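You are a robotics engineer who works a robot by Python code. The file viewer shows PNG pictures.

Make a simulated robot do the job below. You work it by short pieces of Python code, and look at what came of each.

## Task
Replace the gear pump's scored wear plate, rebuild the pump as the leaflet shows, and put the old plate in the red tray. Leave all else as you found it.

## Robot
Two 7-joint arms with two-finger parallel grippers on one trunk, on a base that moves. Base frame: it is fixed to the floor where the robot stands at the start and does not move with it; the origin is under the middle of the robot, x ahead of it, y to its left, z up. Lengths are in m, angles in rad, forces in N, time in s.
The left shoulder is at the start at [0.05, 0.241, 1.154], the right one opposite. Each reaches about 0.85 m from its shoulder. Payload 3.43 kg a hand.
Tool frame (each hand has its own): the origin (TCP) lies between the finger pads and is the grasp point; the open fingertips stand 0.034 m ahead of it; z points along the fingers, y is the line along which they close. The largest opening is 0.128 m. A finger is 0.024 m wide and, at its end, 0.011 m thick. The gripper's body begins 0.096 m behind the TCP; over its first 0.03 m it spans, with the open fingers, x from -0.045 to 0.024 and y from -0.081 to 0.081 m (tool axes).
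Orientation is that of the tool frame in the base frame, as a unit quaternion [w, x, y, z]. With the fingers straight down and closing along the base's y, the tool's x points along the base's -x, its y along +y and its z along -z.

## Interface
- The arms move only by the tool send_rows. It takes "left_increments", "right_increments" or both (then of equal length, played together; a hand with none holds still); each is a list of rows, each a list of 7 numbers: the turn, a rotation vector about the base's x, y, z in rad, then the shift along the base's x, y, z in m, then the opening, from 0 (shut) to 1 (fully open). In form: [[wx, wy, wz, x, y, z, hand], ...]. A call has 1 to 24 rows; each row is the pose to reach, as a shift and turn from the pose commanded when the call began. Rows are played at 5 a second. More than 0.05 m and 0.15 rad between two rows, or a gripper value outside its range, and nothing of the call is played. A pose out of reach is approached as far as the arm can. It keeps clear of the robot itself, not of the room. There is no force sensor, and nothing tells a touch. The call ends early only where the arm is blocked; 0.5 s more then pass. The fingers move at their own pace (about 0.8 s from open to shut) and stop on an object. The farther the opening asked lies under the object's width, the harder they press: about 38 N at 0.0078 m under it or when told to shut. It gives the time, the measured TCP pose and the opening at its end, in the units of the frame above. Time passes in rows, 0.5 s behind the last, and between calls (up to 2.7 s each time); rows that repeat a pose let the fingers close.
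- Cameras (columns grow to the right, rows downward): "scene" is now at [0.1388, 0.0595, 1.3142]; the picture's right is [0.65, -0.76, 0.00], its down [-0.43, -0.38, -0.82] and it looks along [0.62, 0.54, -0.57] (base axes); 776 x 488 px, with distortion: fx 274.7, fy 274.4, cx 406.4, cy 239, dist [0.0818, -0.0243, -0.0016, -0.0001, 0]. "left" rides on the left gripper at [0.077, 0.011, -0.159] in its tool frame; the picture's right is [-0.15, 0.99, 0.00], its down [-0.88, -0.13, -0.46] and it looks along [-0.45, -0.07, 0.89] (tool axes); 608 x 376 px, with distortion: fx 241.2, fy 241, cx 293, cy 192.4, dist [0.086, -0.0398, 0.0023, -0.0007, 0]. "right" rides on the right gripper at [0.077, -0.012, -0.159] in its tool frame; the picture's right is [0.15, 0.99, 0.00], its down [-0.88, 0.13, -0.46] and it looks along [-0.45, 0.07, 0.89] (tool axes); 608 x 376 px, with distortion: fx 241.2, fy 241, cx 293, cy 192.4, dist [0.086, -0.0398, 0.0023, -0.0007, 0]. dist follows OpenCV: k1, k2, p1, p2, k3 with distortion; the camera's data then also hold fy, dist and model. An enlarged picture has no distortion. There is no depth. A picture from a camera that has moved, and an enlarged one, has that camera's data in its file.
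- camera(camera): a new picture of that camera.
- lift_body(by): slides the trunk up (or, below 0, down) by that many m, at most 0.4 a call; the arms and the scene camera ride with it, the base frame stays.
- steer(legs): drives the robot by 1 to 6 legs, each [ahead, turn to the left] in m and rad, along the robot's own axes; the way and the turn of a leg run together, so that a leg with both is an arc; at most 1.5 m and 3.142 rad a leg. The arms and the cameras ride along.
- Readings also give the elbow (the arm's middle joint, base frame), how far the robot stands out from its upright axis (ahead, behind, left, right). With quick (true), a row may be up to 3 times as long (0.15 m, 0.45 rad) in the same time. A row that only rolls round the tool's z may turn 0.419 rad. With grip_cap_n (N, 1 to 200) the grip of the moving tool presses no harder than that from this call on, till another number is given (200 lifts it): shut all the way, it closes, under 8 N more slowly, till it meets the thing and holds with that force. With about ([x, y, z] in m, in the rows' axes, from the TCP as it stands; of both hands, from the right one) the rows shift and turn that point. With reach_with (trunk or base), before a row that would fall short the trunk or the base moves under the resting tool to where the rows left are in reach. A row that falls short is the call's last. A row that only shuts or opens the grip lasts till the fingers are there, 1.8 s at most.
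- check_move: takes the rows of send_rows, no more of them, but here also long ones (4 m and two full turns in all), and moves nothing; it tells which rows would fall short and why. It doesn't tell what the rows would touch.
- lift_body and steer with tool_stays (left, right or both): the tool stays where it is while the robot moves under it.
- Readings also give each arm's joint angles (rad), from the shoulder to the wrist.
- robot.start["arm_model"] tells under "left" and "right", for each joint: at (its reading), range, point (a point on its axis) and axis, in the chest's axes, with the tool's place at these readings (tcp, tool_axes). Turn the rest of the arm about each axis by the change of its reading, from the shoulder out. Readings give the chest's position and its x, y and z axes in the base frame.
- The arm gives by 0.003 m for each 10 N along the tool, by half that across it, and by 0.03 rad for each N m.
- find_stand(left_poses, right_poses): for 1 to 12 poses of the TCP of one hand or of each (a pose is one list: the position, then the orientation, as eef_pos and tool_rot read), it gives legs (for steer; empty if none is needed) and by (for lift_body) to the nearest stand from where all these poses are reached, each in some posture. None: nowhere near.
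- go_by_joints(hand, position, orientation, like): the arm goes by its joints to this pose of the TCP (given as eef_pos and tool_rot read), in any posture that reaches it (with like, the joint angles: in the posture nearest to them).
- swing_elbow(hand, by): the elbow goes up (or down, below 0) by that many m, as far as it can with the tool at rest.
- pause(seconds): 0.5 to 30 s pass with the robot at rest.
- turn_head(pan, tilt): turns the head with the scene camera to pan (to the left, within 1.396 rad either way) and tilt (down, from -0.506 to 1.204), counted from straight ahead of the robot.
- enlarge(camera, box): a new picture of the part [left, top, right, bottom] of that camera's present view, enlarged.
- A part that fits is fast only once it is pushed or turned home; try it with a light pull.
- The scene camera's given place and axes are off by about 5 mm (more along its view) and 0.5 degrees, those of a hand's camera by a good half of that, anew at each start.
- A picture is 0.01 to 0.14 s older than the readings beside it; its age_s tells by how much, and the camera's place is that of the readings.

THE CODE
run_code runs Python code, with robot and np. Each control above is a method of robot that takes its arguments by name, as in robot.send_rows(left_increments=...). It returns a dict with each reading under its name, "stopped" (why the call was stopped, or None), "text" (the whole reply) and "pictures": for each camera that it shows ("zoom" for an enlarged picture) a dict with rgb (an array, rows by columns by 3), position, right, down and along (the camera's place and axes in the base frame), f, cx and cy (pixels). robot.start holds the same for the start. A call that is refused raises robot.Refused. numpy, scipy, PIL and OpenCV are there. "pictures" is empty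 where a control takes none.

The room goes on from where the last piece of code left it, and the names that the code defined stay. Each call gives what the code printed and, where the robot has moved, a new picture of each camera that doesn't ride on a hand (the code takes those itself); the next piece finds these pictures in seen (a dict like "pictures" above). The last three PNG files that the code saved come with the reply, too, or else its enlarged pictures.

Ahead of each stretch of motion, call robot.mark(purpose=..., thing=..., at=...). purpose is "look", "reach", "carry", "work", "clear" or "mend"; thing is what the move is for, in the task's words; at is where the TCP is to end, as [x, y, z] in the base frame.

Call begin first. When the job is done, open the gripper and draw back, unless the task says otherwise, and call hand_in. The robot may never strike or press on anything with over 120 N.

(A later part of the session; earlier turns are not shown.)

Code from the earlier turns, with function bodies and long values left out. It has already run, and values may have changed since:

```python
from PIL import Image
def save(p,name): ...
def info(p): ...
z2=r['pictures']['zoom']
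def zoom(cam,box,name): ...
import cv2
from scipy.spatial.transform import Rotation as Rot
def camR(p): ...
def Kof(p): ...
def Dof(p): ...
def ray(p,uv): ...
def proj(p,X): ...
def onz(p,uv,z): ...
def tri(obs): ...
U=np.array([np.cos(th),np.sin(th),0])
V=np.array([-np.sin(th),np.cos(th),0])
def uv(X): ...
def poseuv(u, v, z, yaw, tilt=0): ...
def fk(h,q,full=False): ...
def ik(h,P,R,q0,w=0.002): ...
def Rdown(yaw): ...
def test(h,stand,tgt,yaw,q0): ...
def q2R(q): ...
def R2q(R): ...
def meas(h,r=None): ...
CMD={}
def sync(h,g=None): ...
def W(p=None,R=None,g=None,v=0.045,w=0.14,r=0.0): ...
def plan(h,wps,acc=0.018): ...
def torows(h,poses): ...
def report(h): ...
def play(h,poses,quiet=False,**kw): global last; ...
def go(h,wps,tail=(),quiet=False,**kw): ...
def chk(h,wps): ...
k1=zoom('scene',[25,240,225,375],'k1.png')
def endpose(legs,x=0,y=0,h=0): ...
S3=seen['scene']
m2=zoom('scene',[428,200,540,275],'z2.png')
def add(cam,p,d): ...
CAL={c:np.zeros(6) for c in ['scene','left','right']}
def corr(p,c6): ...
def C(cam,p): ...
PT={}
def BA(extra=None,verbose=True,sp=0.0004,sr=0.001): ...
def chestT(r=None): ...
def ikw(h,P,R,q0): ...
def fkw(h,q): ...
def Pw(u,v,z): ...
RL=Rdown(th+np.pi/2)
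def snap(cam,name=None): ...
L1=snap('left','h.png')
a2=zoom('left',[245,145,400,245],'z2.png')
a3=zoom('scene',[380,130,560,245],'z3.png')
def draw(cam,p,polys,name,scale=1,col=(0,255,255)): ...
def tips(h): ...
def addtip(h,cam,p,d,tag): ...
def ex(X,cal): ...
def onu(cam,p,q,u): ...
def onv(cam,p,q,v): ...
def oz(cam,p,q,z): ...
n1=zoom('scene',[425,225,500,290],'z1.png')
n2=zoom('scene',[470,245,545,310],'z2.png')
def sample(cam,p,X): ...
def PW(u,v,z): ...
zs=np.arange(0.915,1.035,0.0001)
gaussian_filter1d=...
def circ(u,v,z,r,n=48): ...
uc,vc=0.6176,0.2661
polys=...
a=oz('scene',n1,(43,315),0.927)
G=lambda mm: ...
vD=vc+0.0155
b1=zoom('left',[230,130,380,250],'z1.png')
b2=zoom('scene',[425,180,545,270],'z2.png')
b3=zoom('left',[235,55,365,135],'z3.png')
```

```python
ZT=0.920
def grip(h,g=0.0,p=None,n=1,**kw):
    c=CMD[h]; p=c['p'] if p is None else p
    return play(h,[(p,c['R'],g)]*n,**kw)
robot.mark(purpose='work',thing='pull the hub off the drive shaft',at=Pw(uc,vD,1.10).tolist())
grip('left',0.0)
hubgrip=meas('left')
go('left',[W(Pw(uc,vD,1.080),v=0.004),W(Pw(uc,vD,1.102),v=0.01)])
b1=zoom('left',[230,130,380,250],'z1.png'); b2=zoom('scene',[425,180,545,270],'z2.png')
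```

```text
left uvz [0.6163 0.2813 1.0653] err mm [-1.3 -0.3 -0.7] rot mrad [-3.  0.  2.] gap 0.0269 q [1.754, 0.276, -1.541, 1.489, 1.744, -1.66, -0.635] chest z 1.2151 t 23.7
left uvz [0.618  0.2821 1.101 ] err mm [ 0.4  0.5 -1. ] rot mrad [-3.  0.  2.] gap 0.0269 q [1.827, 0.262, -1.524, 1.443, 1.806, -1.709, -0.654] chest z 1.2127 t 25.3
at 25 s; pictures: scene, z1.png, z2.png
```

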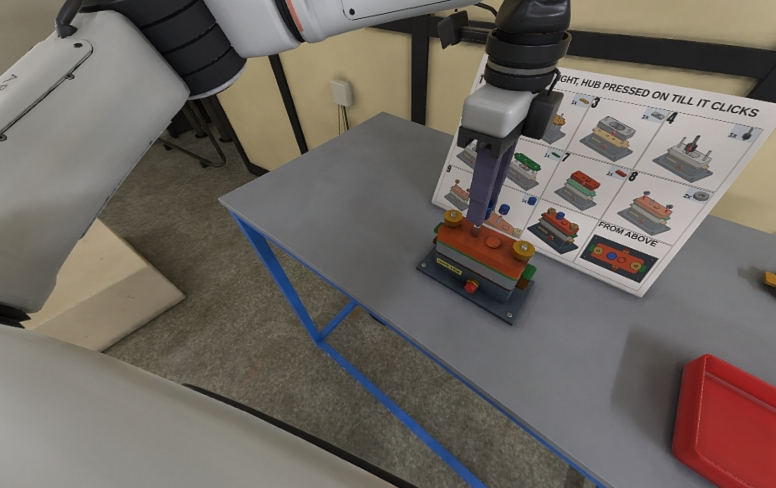

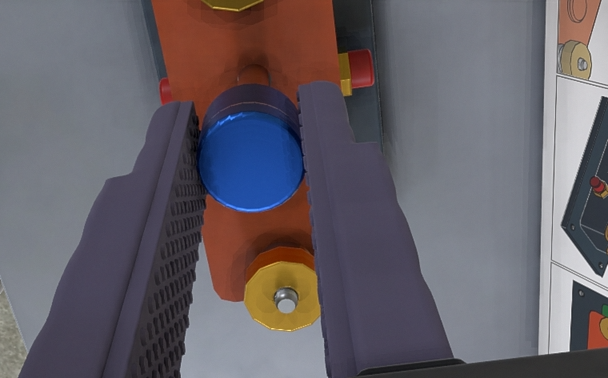

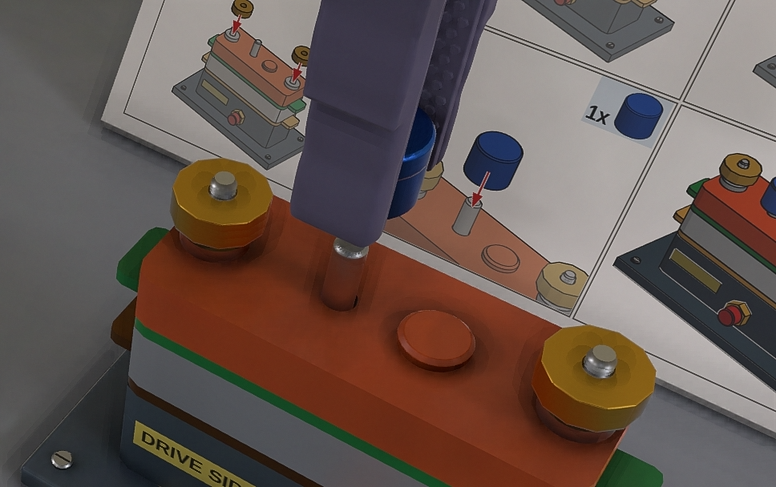

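```python
ST=dict(hub=(0.595,0.475),nutL=(0.62,0.42),nutR=(0.56,0.42),washL=(0.535,0.475),washR=(0.50,0.42),cover=(0.60,0.605),gasket=(0.51,0.605))
u_,v_=ST['hub']
robot.mark(purpose='carry',thing='the hub, to the table',at=Pw(u_,v_,0.955).tolist())
go('left',[W(Pw(u_,v_,1.105),r=0.07),W(Pw(u_,v_,0.965),v=0.035),W(Pw(u_,v_,0.9555),v=0.006)])
b1=zoom('left',[230,130,380,250],'z1.png'); b2=zoom('scene',[350,180,440,260],'z2.png')
```

```text
left uvz [0.5952 0.4742 0.9539] err mm [ 0.2 -0.8 -1.6] rot mrad [-3.  0.  2.] gap 0.0269 q [1.566, 0.744, -1.642, 1.599, 1.569, -1.494, -1.002] chest z 1.2142 t 28.0
at 28 s; pictures: scene, z1.png, z2.png
```

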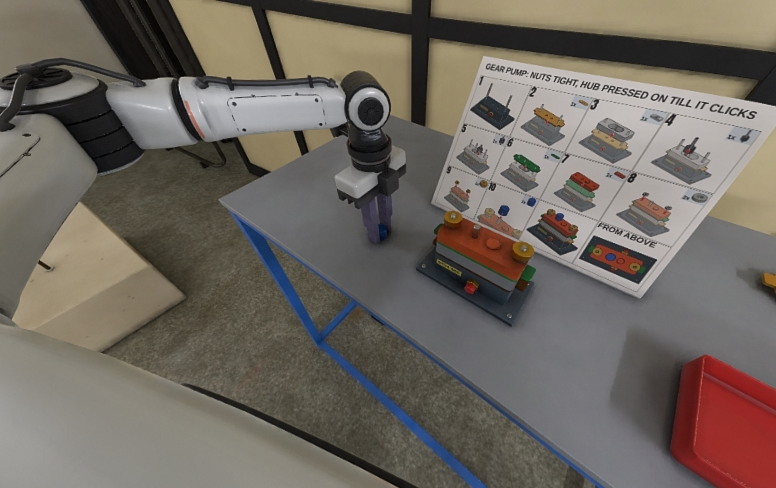

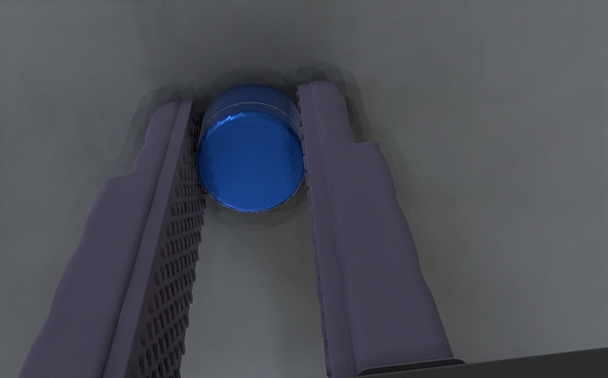

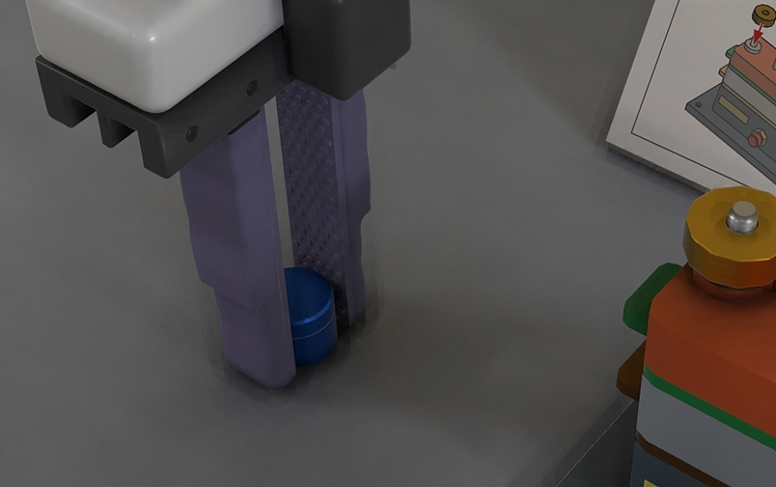

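```python
robot.mark(purpose='clear',thing='the hub',at=CMD['left']['p'].tolist())
grip('left',G(43))
c1=zoom('left',[230,130,380,250],'c1.png'); c2=zoom('scene',[350,180,440,260],'c2.png')
def blob(p,f):
    m=f(p['rgb'].astype(int)).astype(np.uint8); n,l,st_,ce=cv2.connectedComponentsWithStats(m); i=1+np.argmax(st_[1:,4]); return st_[i],ce[i]
blue=lambda a:(a[...,2]>a[...,0]+60)&(a[...,1]>a[...,0]+20)
print(blob(b1,blue),blob(c1,blue)); print(blob(b2,blue),blob(c2,blue))
def topview(cam,p,u,v,z,half=0.025,res=0.0001):
    a=np.arange(-half,half,res)+res/2
    return sample(cam,p,PW(u-a[:,None],v-a[None,:],z))   # up=+u, left=+v
def polyphase(cam,p,u,v,z,n=12,r0=0.013,r1=0.018):
    a=np.radians(np.arange(0,360,1.)); rr=np.arange(r0,r1,0.00005)
    im=sample(cam,p,PW(u+rr[None,:]*np.cos(a[:,None]),v+rr[None,:]*np.sin(a[:,None]),z)).astype(float)
    g=np.linalg.norm(gaussian_filter1d(im,2,axis=1,order=1),axis=2); g=np.minimum(g,np.percentile(g,97))
    best=(0,)
    from scipy.ndimage import map_coordinates
    for ph in np.radians(np.arange(0,360/n,1.)):
        for ap in np.arange(0.0142,0.0162,0.0002):
            base=ap/np.cos((a-ph+np.pi/n)%(2*np.pi/n)-np.pi/n)
            for du in np.arange(-.0008,.00081,.0002):
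                for dv in np.arange(-.0008,.00081,.0002):
                    r=base+du*np.cos(a)+dv*np.sin(a); s=g[np.arange(360),np.clip(np.round((r-r0)/0.00005).astype(int),0,len(rr)-1)].mean()
                    if s>best[0]: best=(s,np.degrees(ph),ap,du,dv)
    return np.round(best,4)
vL=0.3242; vR=0.2076; uc=0.6175; vc=(vL+vR)/2
for nm,cam,p,v_ in [('L','left',b3,vL),('L','scene',m2,vL),('R','scene',m2,vR),('R','left',a2,vR)]:
    print(nm,cam,polyphase(cam,p,uc,v_,1.0395))
Image.fromarray(np.hstack([topview('left',b3,uc,vL,1.0395,.02),topview('scene',m2,uc,vL,1.0395,.02),topview('scene',m2,uc,vR,1.0395,.02)])).save('z1.png')
```

```text
left uvz [0.5952 0.4742 0.954 ] err mm [ 0.2 -0.8 -1.5] rot mrad [-3.  0.  2.] gap 0.0429 q [1.566, 0.744, -1.642, 1.599, 1.569, -1.496, -1.002] chest z 1.2142 t 28.7
(array([ 201,  111,  102,  101, 8189], dtype=int32), array([250.465 , 161.0153])) (array([ 199,  108,  106,  100, 8372], dtype=int32), array([250.9902, 157.3677]))
(array([294, 299,  37,  26, 223], dtype=int32), array([313.7399, 315.3453])) (array([286, 302,  46,  29, 333], dtype=int32), array([309.2342, 320.3363]))
L left [ 5.8516 16.      0.0146 -0.     -0.0004]
L scene [ 4.5294 14.      0.0144  0.0008  0.0006]
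R scene [ 6.4615 10.      0.0146  0.0008  0.0004]
R left [ 6.6811 15.      0.0146 -0.     -0.0004]
at 29 s; pictures: scene, c1.png, c2.png, z1.png
```

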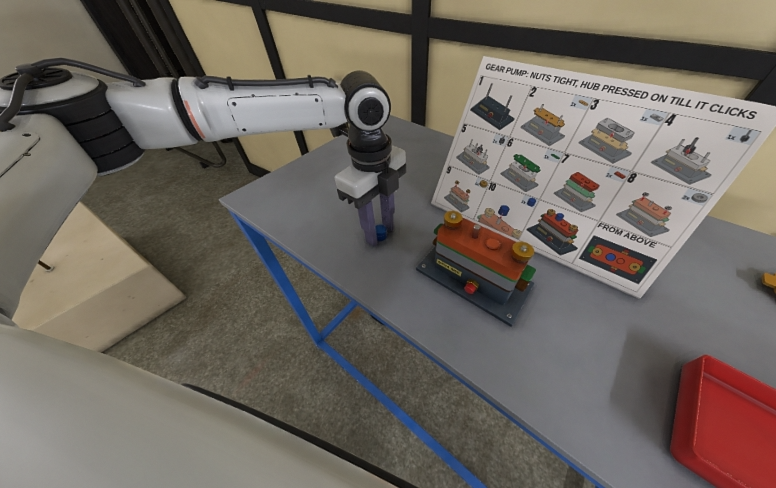

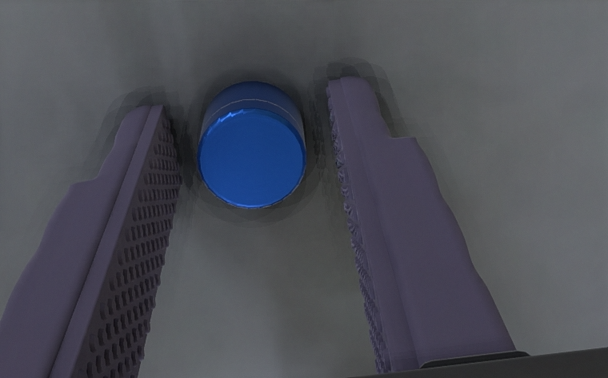

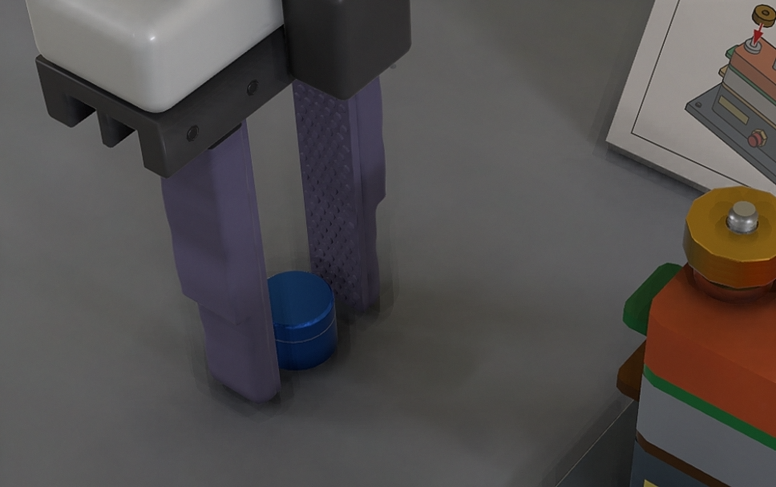

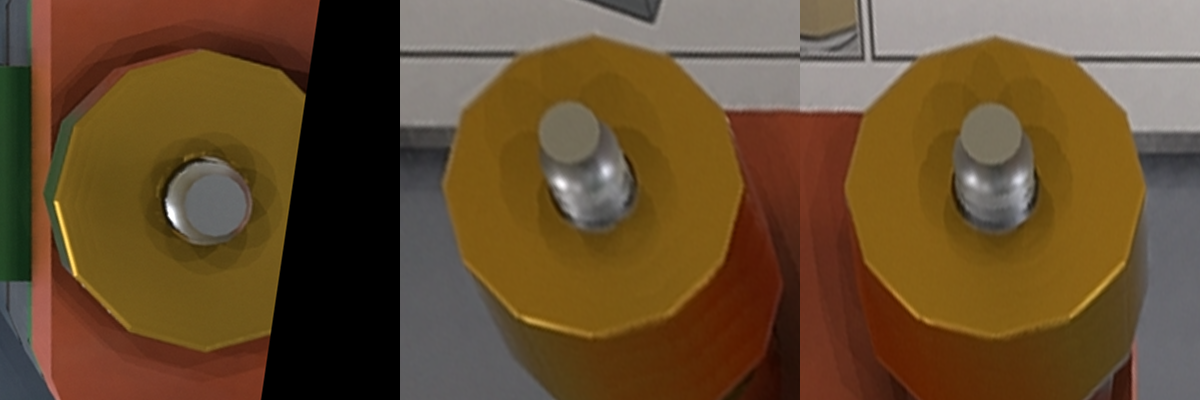

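```python
ZT=0.917
PL={'hub':dict(p=meas('left')[0].copy(),R=RL)}
def RY(deg): return Rot.from_euler('z',np.radians(deg)).as_matrix()@RL
u_,v_=ST['hub']
wps=[W(Pw(u_,v_,1.10),RY(-35),r=0.05),W(Pw(uc,vL,1.11),RY(-90),r=0.025),W(Pw(uc,vL,1.0665),RY(-105),g=G(41),v=0.018)]
chk('left',wps)
robot.mark(purpose='reach',thing='the left nut',at=Pw(uc,vL,1.0665).tolist())
r=go('left',wps); print(r['text'])
b1=zoom('left',[220,110,390,250],'z1.png'); b2=zoom('scene',[415,180,535,270],'z2.png')
rows=[[0,0,float(a),0,0,0,0] for a in np.radians(np.linspace(20,310,14))]
print(robot.check_move(left_increments=rows)['text'])
```

```text
15 rows every row is in reach
left uvz [0.6175 0.3242 1.0661] err mm [-0.  -0.  -0.4] rot mrad [0. 2. 2.] gap 0.0413 q [1.709, 0.372, -1.48, 1.508, 1.695, -1.719, -2.539] chest z 1.2128 t 32.3
clock: 32.3
left_eef_pos: [0.5407, 0.4405, 1.0661]
left_tool_rot: [0.0, 1.0, -0.03, -0.001]
left_finger_gap: 0.0413
left_joint angles: [1.709, 0.372, -1.48, 1.508, 1.695, -1.719, -2.539]
left_elbow: [0.2952, 0.6078, 1.2553]
right_eef_pos: [0.5768, 0.0501, 1.1996]
right_tool_rot: [0.001, 0.858, -0.514, 0.0]
right_finger_gap: 0.1279
right_joint angles: [2.218, 1.114, -1.541, 2.011, 2.124, -1.983, -0.552]
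right_elbow: [0.5421, -0.2171, 1.3081]
left joints allow a turn about the tool's z of: [0.349, -5.585]
trunk travel left (down, up): [-0.385, 0.016]
robot x, y, heading: [0.151, 0.1493, 0.491]
stands out: [0.565, 0.28, 0.397, 0.573]
chest position: [0.1501, 0.1506, 1.2128]
chest axes: [[0.8825, 0.4704, 0.0], [-0.4704, 0.8825, 0.0], [-0.0001, 0.0, 1.0]]
head pan, tilt: [0.351, 0.848]
every row is in reach
at 32 s; pictures: scene, z1.png, z2.png
```

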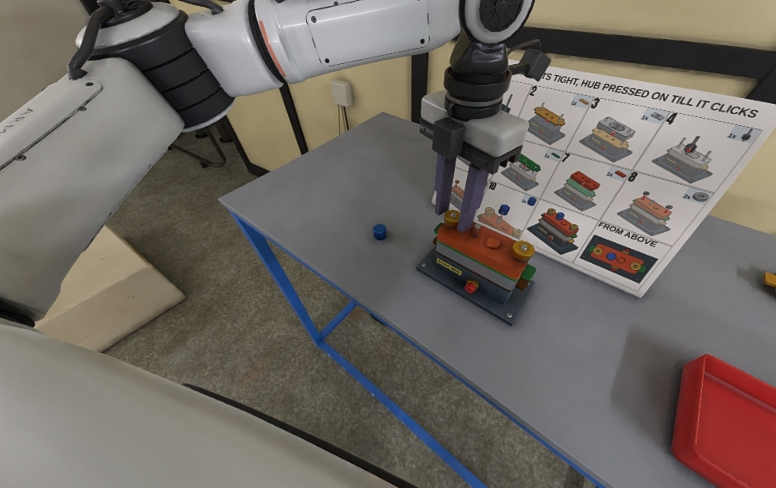

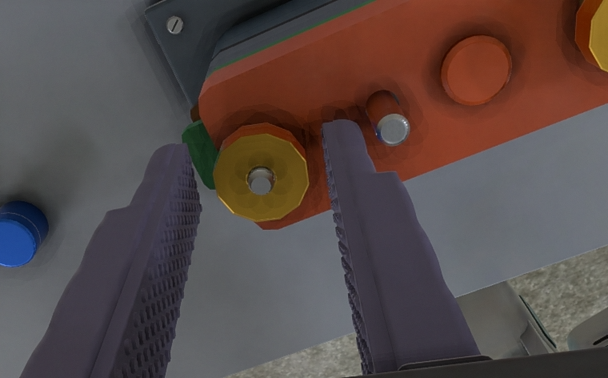

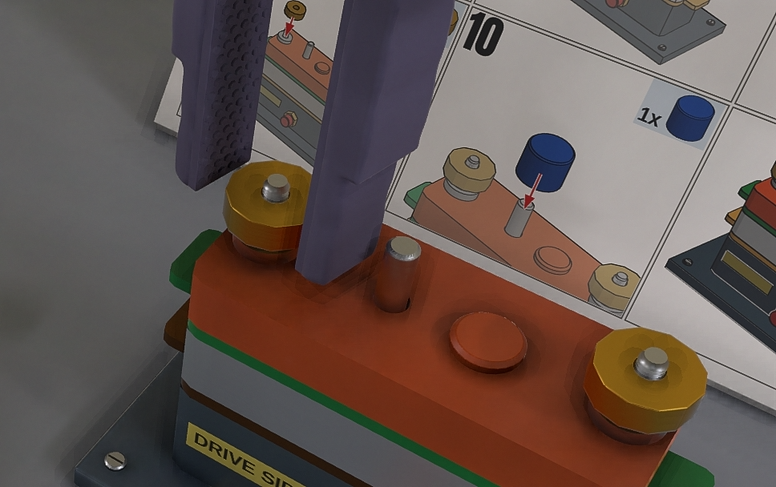

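```python
add('left',b1,dict(stL=(261,184),sFL=(175,25),boss=(476.5,70),shD=(393.5,129.5)))
add('scene',b2,dict(shD=(404.5,246.5),stL=(275,180.5),stR=(654.5,355.5),sNL=(114.5,460),boss=(489,339)))
BA(ex,verbose=False)
for n in ['stL','stR','shD','boss']: print(n,uv(PT[n]))
print(CAL['left']*1000)
print(polyphase('left',b1,uc,vL,1.041))
N0=b2; N0h=b1
def roll(h,p0,a0,a1,dz,g,first=(5,14),step=23.0,tail=()):
    s=np.sign(a1-a0); an=[a0+s*x for x in first]; st0=an[-1] if an else a0
    n=int(np.ceil(abs(a1-st0)/step)); an+=list(np.linspace(st0,a1,n+1)[1:])
    ps=[(p0+np.array([0,0,dz*(a-a0)/(a1-a0)]),RY(a),g) for a in an]
    return ps+[(ps[-1][0],ps[-1][1],x) for x in tail]
robot.mark(purpose='work',thing='unscrew the left nut',at=Pw(uc,vL,1.069).tolist())
grip('left',0.0)
try:
    r=play('left',roll('left',CMD['left']['p'],-105,210,0.002,0.0))
except robot.Refused as e: print('refused',e)
b1=zoom('left',[220,110,390,250],'z1.png'); b2=zoom('scene',[415,180,535,270],'z2.png')
```

```text
stL [0.6173 0.3244 1.0456]
stR [0.6175 0.208  1.0456]
shD [0.6171 0.2815 1.0437]
boss [0.6174 0.2507 1.0242]
[ 3.2384 -1.3104 -2.6584  1.6781 -1.7874 -1.0964]
[ 5.2673 13.      0.0146 -0.0008  0.0006]
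left uvz [0.6174 0.3237 1.0661] err mm [-0.1 -0.5 -0.4] rot mrad [-1.  2.  2.] gap 0.0278 q [1.709, 0.372, -1.48, 1.508, 1.696, -1.719, -2.539] chest z 1.2128 t 32.9
left uvz [0.6166 0.3233 1.0674] err mm [-0.9 -0.9 -1.1] rot mrad [-1. -2.  0.] gap 0.0273 q [1.976, 0.353, -1.843, 1.513, 1.958, -1.475, 2.897] chest z 1.2122 t 36.7
at 37 s; pictures: scene, z1.png, z2.png
```

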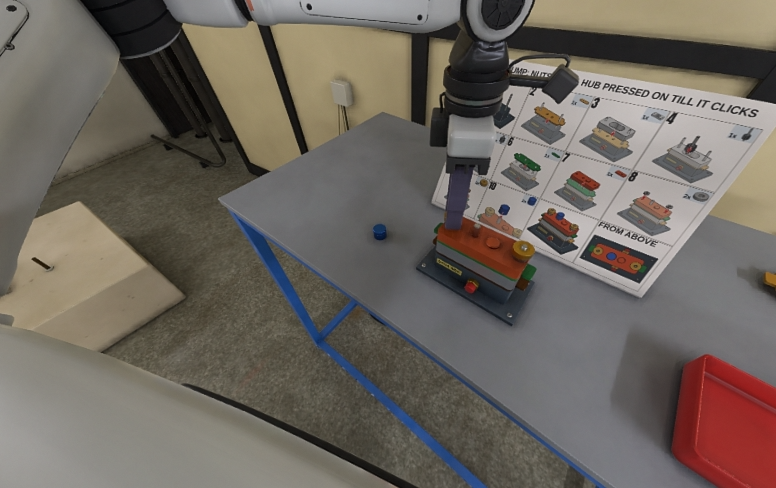

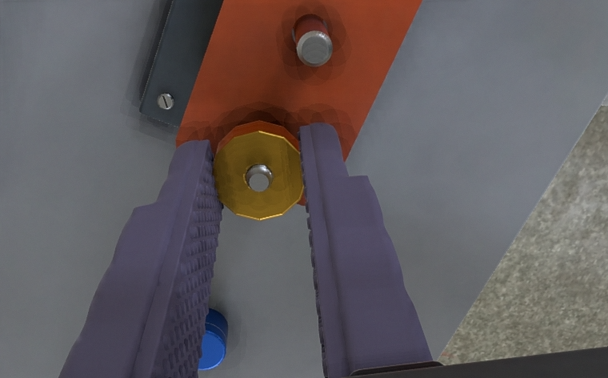

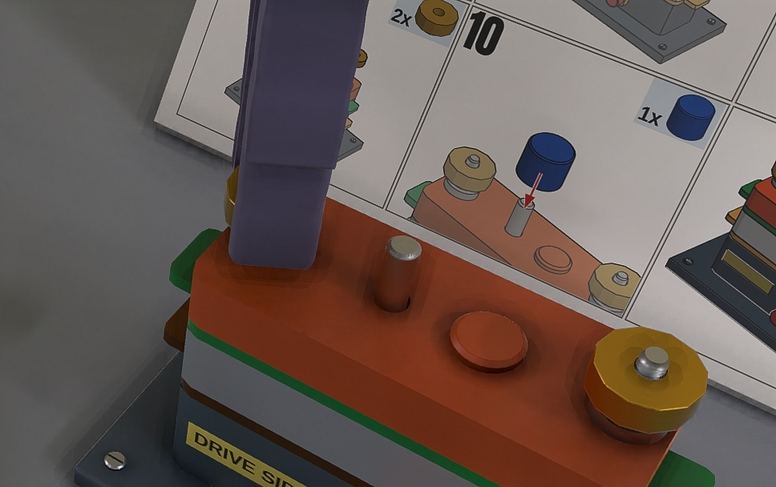

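```python
add('left',b1,dict(stL=(259,181),sNL=(165.5,101),shD=(314.5,49.5)))
turned={'L':315}
grip('left',G(39),quiet=True)
r=play('left',roll('left',Pw(uc,vL,1.068),210,-120,0.0,G(39),first=(15,)))
b1=zoom('left',[220,110,390,250],'z1.png'); b2=zoom('scene',[415,180,535,270],'z2.png')
for z in [1.041,1.042,1.043]: print(z,polyphase('left',b1,uc,vL,z),polyphase('scene',b2,uc,vL,z))
Image.fromarray(np.hstack([cv2.resize(p['rgb'][140:290,200:350],None,fx=4,fy=4,interpolation=cv2.INTER_CUBIC) for p in (N0,b2)])).save('z3.png')
```

```text
left uvz [0.6185 0.3244 1.0689] err mm [1.  0.2 0.9] rot mrad [ 1.  4. -2.] gap 0.0393 q [1.705, 0.368, -1.471, 1.504, 1.689, -1.73, -2.806] chest z 1.2148 t 40.8
1.041 [ 6.5748  5.      0.0146 -0.0002  0.0008] [2.8205 3.     0.0146 0.0008 0.0008]
1.042 [ 6.6572  6.      0.0146 -0.      0.0006] [3.3715 6.     0.0144 0.0004 0.0004]
1.043 [6.6199 6.     0.0144 0.0004 0.0002] [ 3.3775  9.      0.0142 -0.0008  0.0002]
at 41 s; pictures: scene, z1.png, z2.png, z3.png
```

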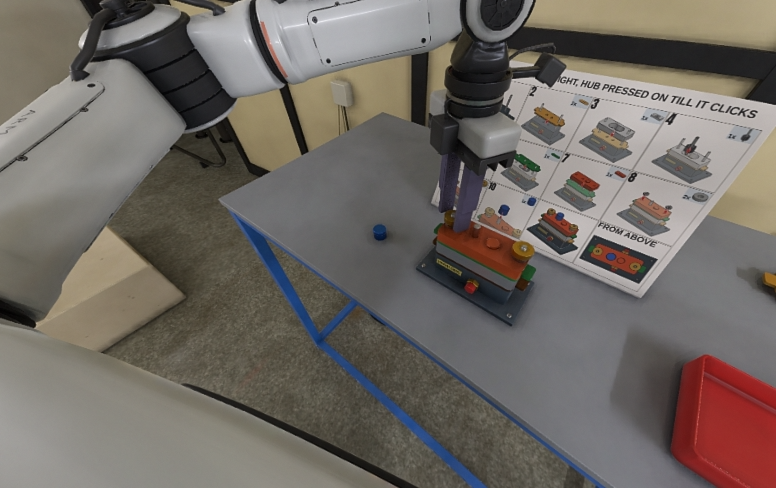

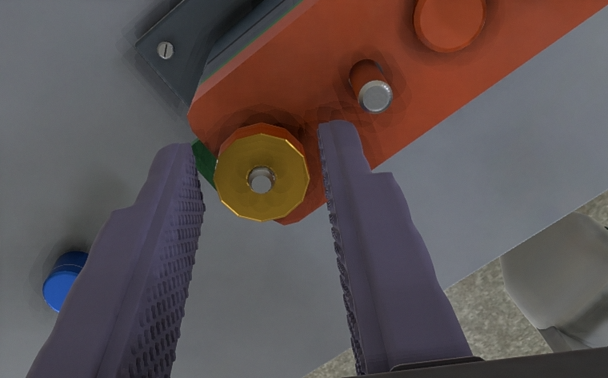

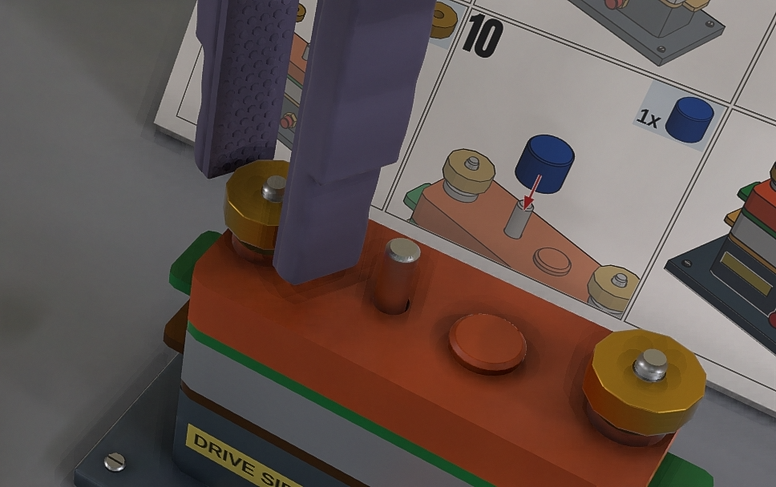

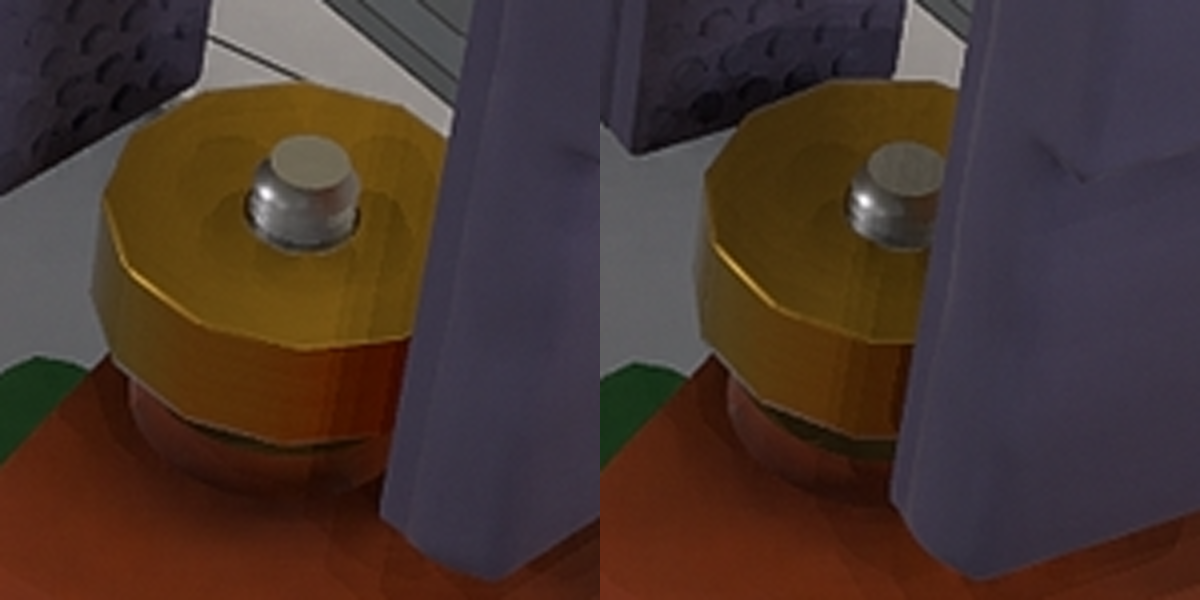

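```python
def ustroke(v_,z0,a0=-120,a1=210,dz=0.0035):
    grip('left',0.0,quiet=True); za=meas('left')[0][2]
    play('left',roll('left',Pw(uc,v_,z0),a0,a1,dz,0.0,first=(12,)))
    zb=meas('left')[0][2]; print('rise mm',round((zb-za)*1000,1)); return zb-za
ustroke(vL,1.068); turned['L']+=330
b1=zoom('left',[240,150,340,250],'z1.png'); b2=zoom('scene',[415,180,535,270],'z2.png')
```

```text
left uvz [0.6183 0.3229 1.0697] err mm [ 0.8 -1.3 -1.8] rot mrad [-0.  3.  7.] gap 0.0283 q [1.967, 0.349, -1.826, 1.508, 1.95, -1.491, 2.904] chest z 1.2118 t 45.3
rise mm 0.9
at 45 s; pictures: scene, z1.png, z2.png
```

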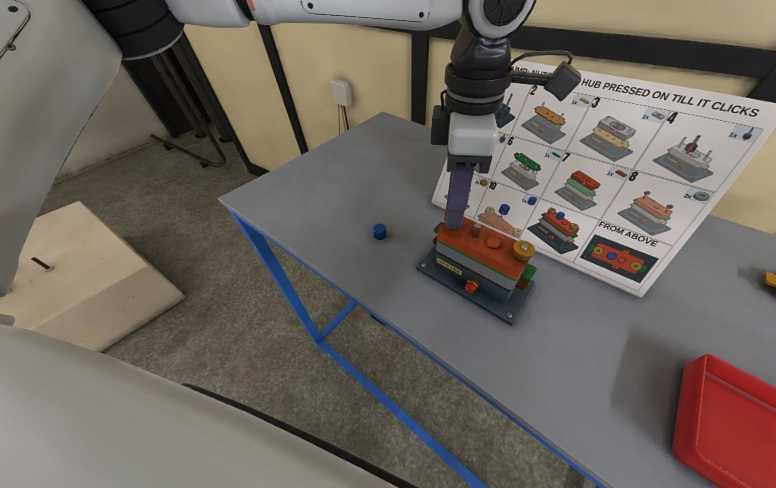

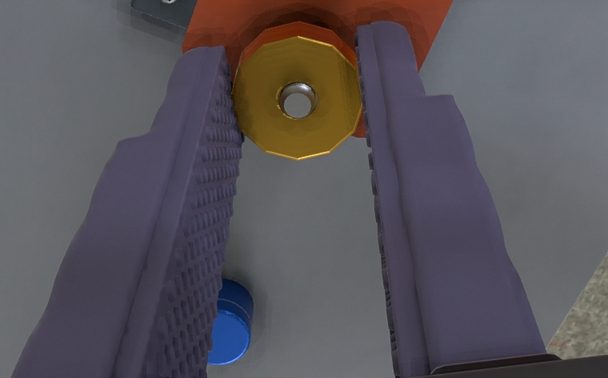

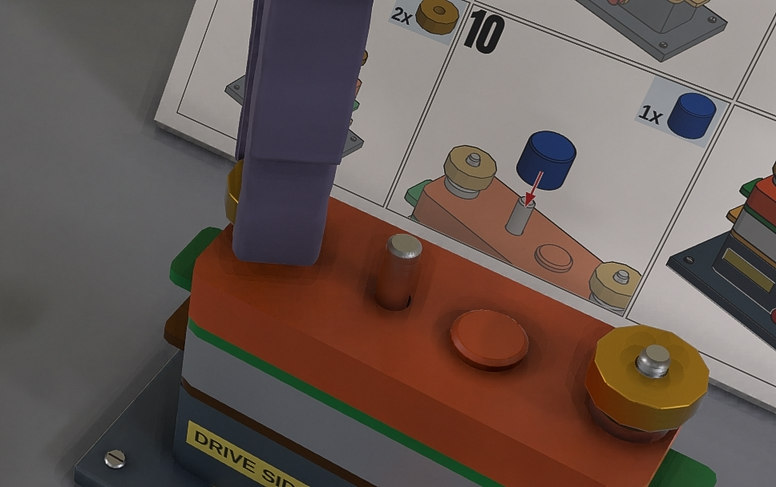

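```python
def back(v_,z,a0=210,a1=-120,g=G(39)):
    c=CMD['left']; return play('left',[(c['p'],c['R'],g)]+roll('left',Pw(uc,v_,z),a0,a1,0.0,g,first=(15,)),quiet=True)
def turn(v_,z,a0,a1,dz,first=(12,)):
    c=CMD['left']; za=meas('left')[0][2]
    play('left',[(c['p'],c['R'],0.0)]+roll('left',Pw(uc,v_,z),a0,a1,dz,0.0,first=first))
    zb=meas('left')[0][2]; print('rise mm',round((zb-za)*1000,1)); return zb-za
zn=1.069
for k in range(2):
    back(vL,zn); d=turn(vL,zn,-120,210,0.0045); turned['L']+=330; zn+=0.00115
    b1=zoom('left',[240,150,340,250],'z%d.png'%(k+1))
    if d>0.0026: break
b2=zoom('scene',[415,180,535,270],'z3.png'); print(turned)
```

```text
Traceback (most recent call last):
  File "code29", line 10, in <module>
    back(vL,zn); d=turn(vL,zn,-120,210,0.0045); turned['L']+=330; zn+=0.00115
    ~~~~^^^^^^^
  File "code29", line 3, in back
    c=CMD['left']; return play('left',[(c['p'],c['R'],g)]+roll('left',Pw(uc,v_,z),a0,a1,0.0,g,first=(15,)),quiet=True)
                          ~~~~^^^^^^^^^^^^^^^^^^^^^^^^^^^^^^^^^^^^^^^^^^^^^^^^^^^^^^^^^^^^^^^^^^^^^^^^^^^^^^^^^^^^^^^^
  File "code11", line 51, in play
    r=robot.send_rows(**{h+'_increments':torows(h,part)},**kw); last=r
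Refused: row 2 steps farther than a row can; nothing moved
at 45 s; pictures: scene
```

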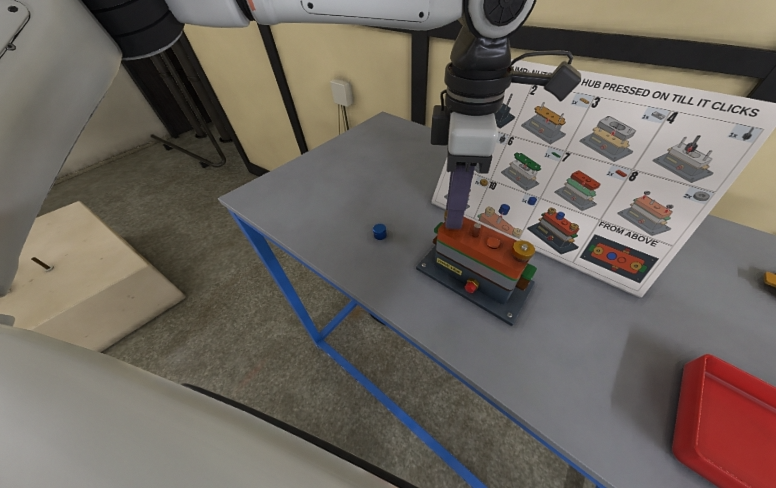

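```python
def rollto(h,p1,a0,a1,g,first=(12,),step=23.0,p0=None):
    p0=CMD[h]['p'] if p0 is None else p0
    s=np.sign(a1-a0); an=[a0+s*x for x in first]; st0=an[-1] if an else a0
    n=int(np.ceil(abs(a1-st0)/step)); an+=list(np.linspace(st0,a1,n+1)[1:])
    return [(p0+(p1-p0)*(a-a0)/(a1-a0),RY(a),g) for a in an]
def back(v_,z,a0=210,a1=-120,g=G(39)):
    c=CMD['left']; return play('left',[(c['p'],c['R'],g)]+rollto('left',Pw(uc,v_,z),a0,a1,g,first=(15,)),quiet=True)
for k in range(2):
    back(vL,zn); d=turn(vL,zn,-120,210,0.0045); turned['L']+=330; zn+=0.00115
    b1=zoom('left',[240,150,340,250],'z%d.png'%(k+1))
    if d>0.0026: break
b2=zoom('scene',[415,180,535,270],'z3.png'); print(turned)
```

```text
left uvz [0.6175 0.3253 1.0704] err mm [ 0.   1.1 -3.1] rot mrad [-1.  6.  2.] gap 0.0287 q [1.962, 0.353, -1.817, 1.506, 1.946, -1.497, 2.901] chest z 1.214 t 53.2
rise mm 0.8
left uvz [0.6175 0.3239 1.0716] err mm [ 0.  -0.3 -3. ] rot mrad [1. 2. 0.] gap 0.0271 q [1.969, 0.351, -1.827, 1.51, 1.951, -1.489, 2.901] chest z 1.2141 t 61.4
rise mm 0.9
{'L': 1305}
at 61 s; pictures: scene, z1.png, z2.png, z3.png
```

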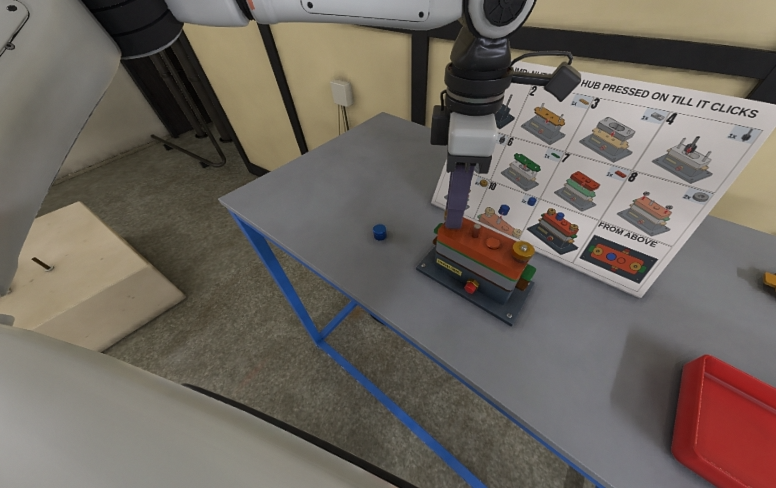

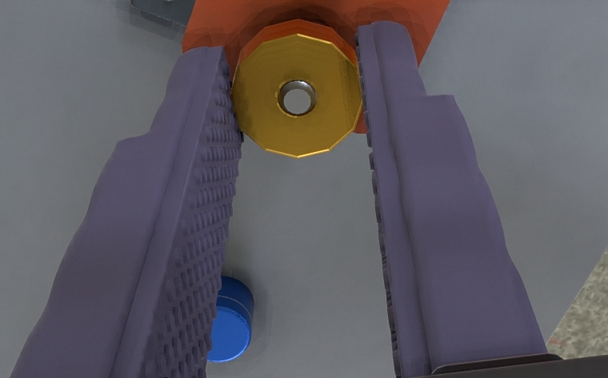

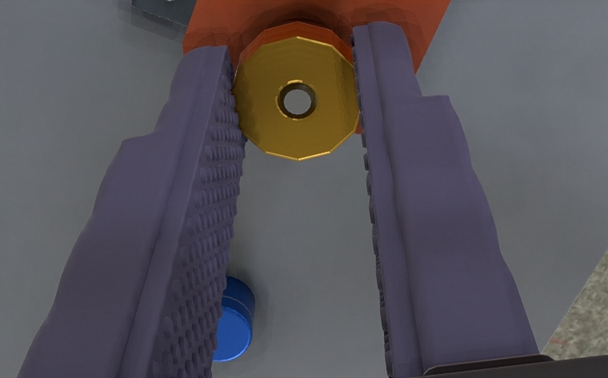

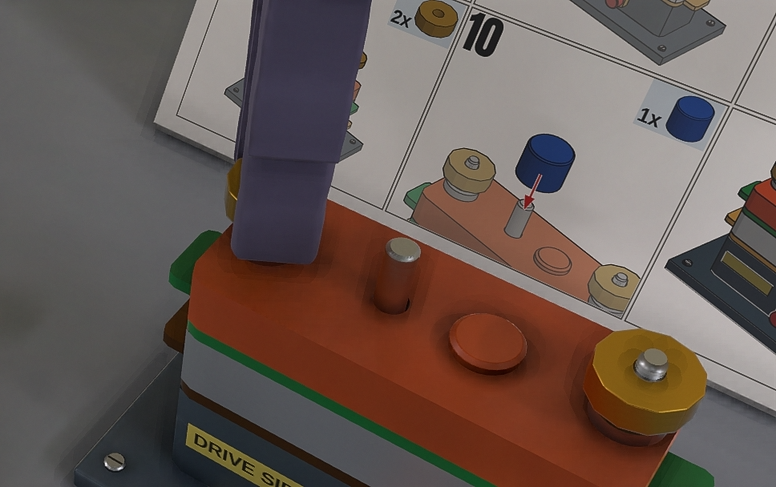

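```python
for k in range(4):
    back(vL,zn); d=turn(vL,zn,-120,210,0.0045); turned['L']+=330; zn+=0.00115
    b1=zoom('left',[240,150,340,250],'z%d.png'%(k%2+1))
    if d>0.0026 or meas('left')[0][2]-CMD['left']['p'][2]>-0.0015: break
b2=zoom('scene',[415,180,535,270],'z3.png'); print(turned)
```

```text
left uvz [0.6173 0.3242 1.0747] err mm [-0.2  0.  -1.1] rot mrad [1. 2. 4.] gap 0.0286 q [1.97, 0.347, -1.817, 1.496, 1.955, -1.506, 2.896] chest z 1.2133 t 69.6
rise mm 2.7
{'L': 1635}
at 70 s; pictures: scene, z1.png, z3.png
```

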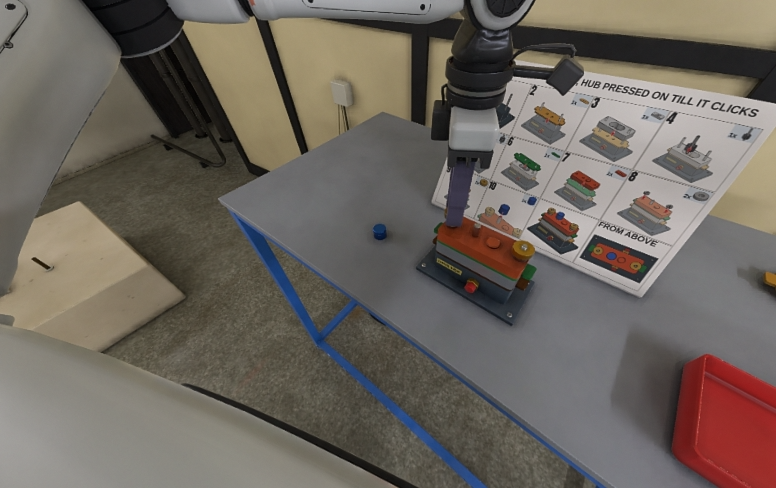

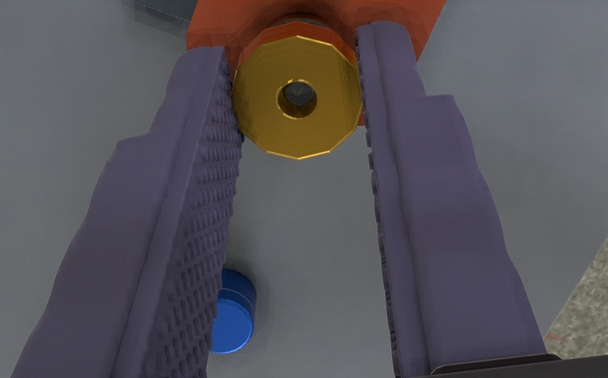

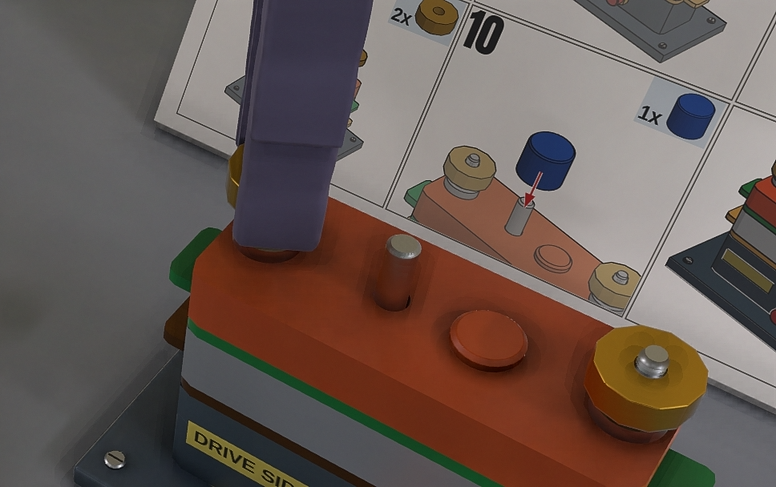

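```python
# nut thickness from the first picture (front vertex, top and bottom)
t_=oz('scene',N0,(200+302/4,140+349/4),1.041); print(t_,onu('scene',N0,(200+296/4,140+441/4),t_[0]))
t_=oz('scene',m2,(638,361),1.041); print(t_,onu('scene',m2,(632,391),t_[0]))
robot.mark(purpose='carry',thing='the left nut, to the table',at=Pw(0.545,0.425,0.954).tolist())
go('left',[W(Pw(uc,vL,1.098),v=0.007)])
b1=zoom('left',[240,140,340,240],'z1.png'); b2=zoom('scene',[415,180,535,270],'z2.png')
```

```text
[0.6047 0.3167 1.041 ] [0.6047 0.316  1.0319]
[0.6029 0.2038 1.041 ] [0.6029 0.2023 1.0316]
left uvz [0.6183 0.3243 1.0967] err mm [ 0.8  0.1 -1.3] rot mrad [ 1.  4. -2.] gap 0.0286 q [1.998, 0.344, -1.791, 1.47, 1.977, -1.552, 2.878] chest z 1.2134 t 70.7
at 71 s; pictures: scene, z1.png, z2.png
```

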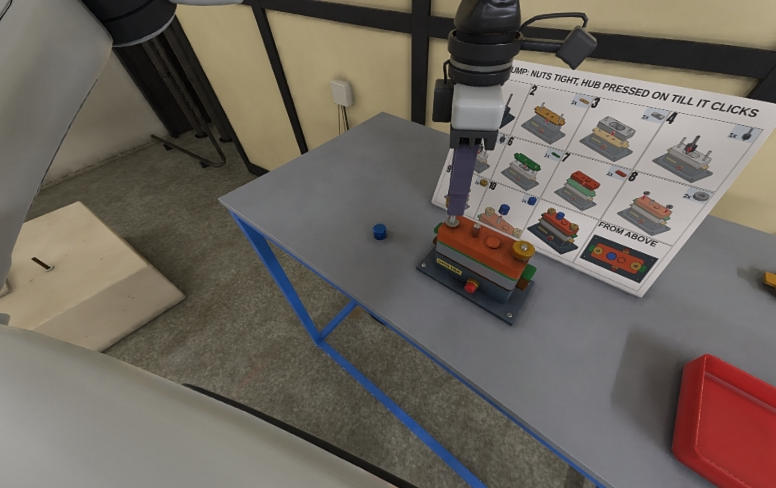

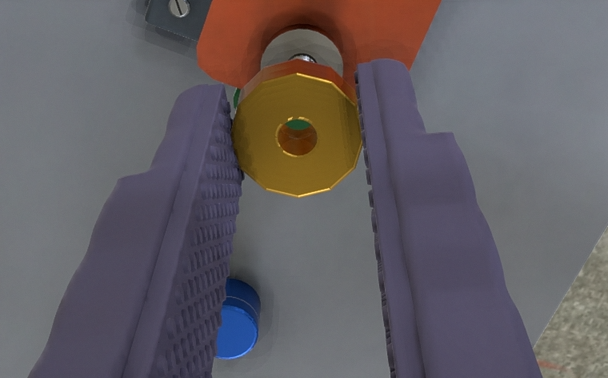

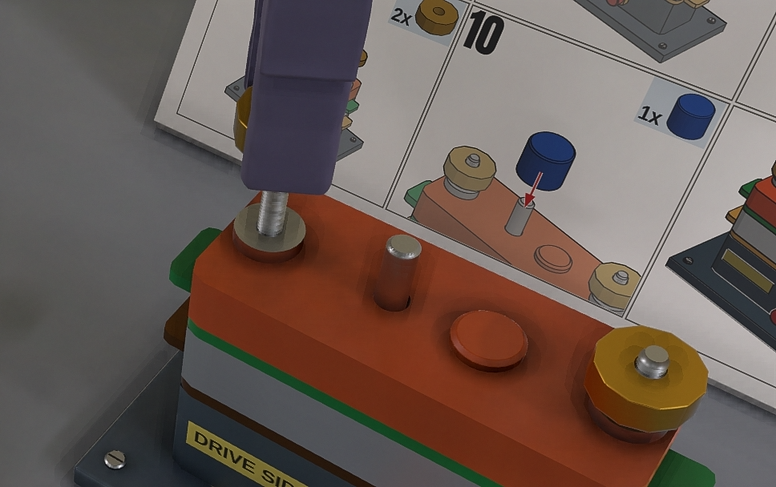

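```python
print(onu('scene',b2,(270,229),uc),onv('scene',b2,(270,229),vL))
for q in [(235,229),(305,229)]: print(oz('scene',b2,q,1.027))
Image.fromarray(np.hstack([cv2.resize(z2['rgb'][100:200,465:565],None,fx=6,fy=6,interpolation=cv2.INTER_CUBIC),cv2.resize(k1['rgb'][100:220,70:190],None,fx=5,fy=5,interpolation=cv2.INTER_CUBIC)])).point(lambda x:min(255,int(255*(x/255)**0.6))).save('z1.png')
S=seen['scene']
q1=zoom('scene',[440,175,490,215],'z2.png')
q2=zoom('scene',[470,172,510,200],'z3.png')
```

```text
[0.6175 0.3241 1.0254] [0.6177 0.3242 1.0251]
[0.6096 0.332  1.027 ]
[0.6223 0.3148 1.027 ]
at 71 s; pictures: z1.png, z2.png, z3.png
```

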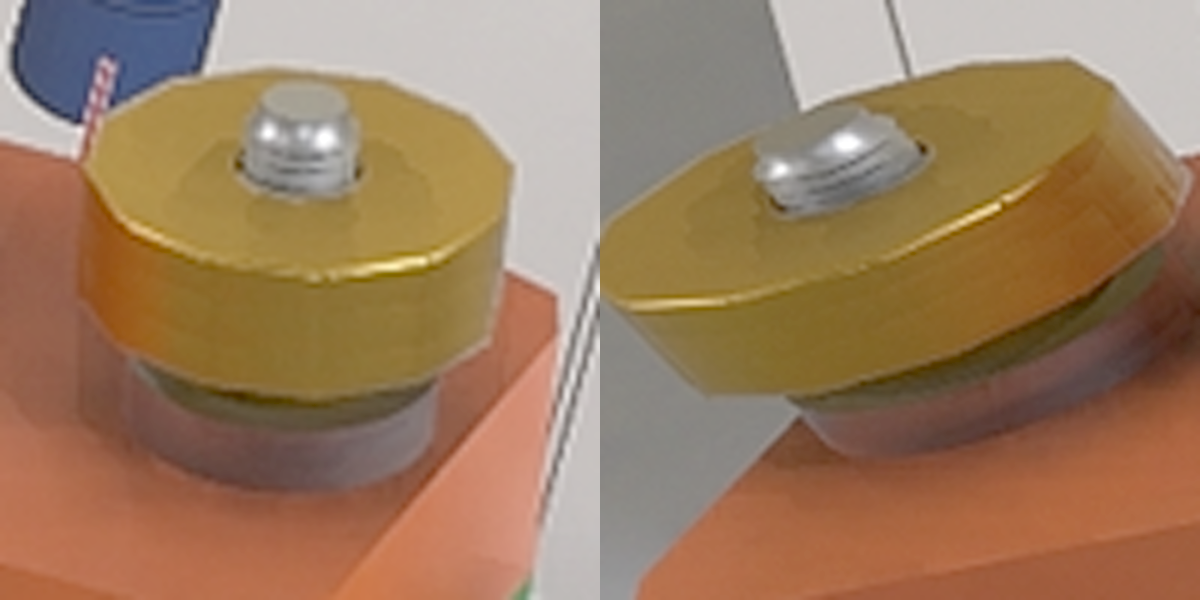

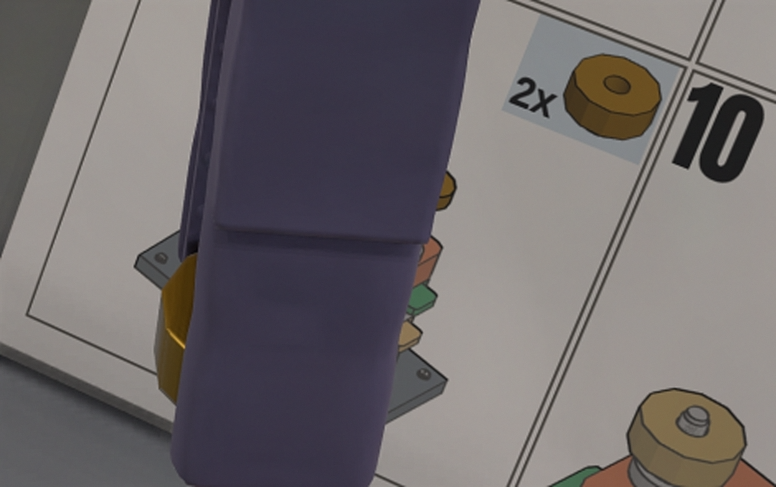

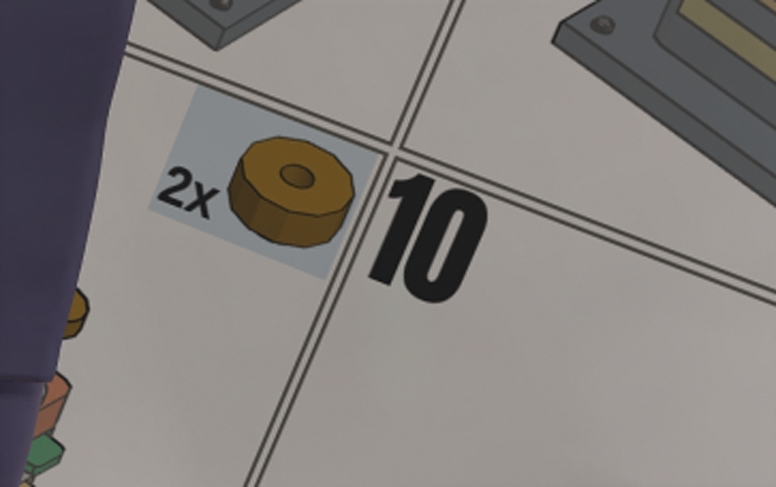

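```python
ST.update(nutL=(0.545,0.425),nutR=(0.495,0.425),washL=(0.625,0.42),washR=(0.525,0.48))
def flow(h,wps,**kw):
    return go(h,wps,**kw)
u_,v_=ST['nutL']
go('left',[W(Pw(u_,v_,1.10),RY(145),r=0.05),W(Pw(u_,v_,0.968),RY(75),v=0.035),W(Pw(u_,v_,0.9592),v=0.006)])
b1=zoom('left',[240,140,340,240],'z1.png')
robot.mark(purpose='clear',thing='the left nut',at=CMD['left']['p'].tolist())
grip('left',G(41)); PL['nutL']=dict(p=meas('left')[0].copy(),R=CMD['left']['R'])
c1=zoom('left',[240,140,340,240],'z2.png')
gold=lambda a:(a[...,0]>a[...,2]+45)&(a[...,1]>a[...,2]+30)&(a[...,1]>0.6*a[...,0])
print(blob(b1,gold),blob(c1,gold))
wps=[W(Pw(u_,v_,1.11),RY(10),r=0.06),W(Pw(uc,vR,1.115),RY(-90),r=0.025),W(Pw(uc,vR,1.0665),RY(-135),g=G(41),v=0.018)]
chk('left',wps)
```

```text
left uvz [0.546  0.4252 0.9604] err mm [1.  0.2 1.2] rot mrad [ 4. -1. -0.] gap 0.0286 q [1.696, 0.77, -1.782, 1.871, 1.618, -1.429, 0.539] chest z 1.213 t 74.9
left uvz [0.5458 0.425  0.9605] err mm [ 0.8 -0.   1.3] rot mrad [ 4. -1. -0.] gap 0.0406 q [1.695, 0.768, -1.782, 1.871, 1.618, -1.429, 0.541] chest z 1.213 t 75.6
(array([  232,    71,   130,   127, 11737], dtype=int32), array([297.0892, 134.2621])) (array([  231,    69,   134,   126, 11844], dtype=int32), array([297.7765, 131.7498]))
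27 rows left hand would fall short: row 21, 22 (row 21: joint 5, 7 at its end (1 is at the shoulder); short by 0.001 m and 0.227 rad; another posture of the arm reaches the last pose; with reach_with the robot looks for a place from which the rows are in reach)
at 76 s; pictures: scene, z1.png, z2.png
```

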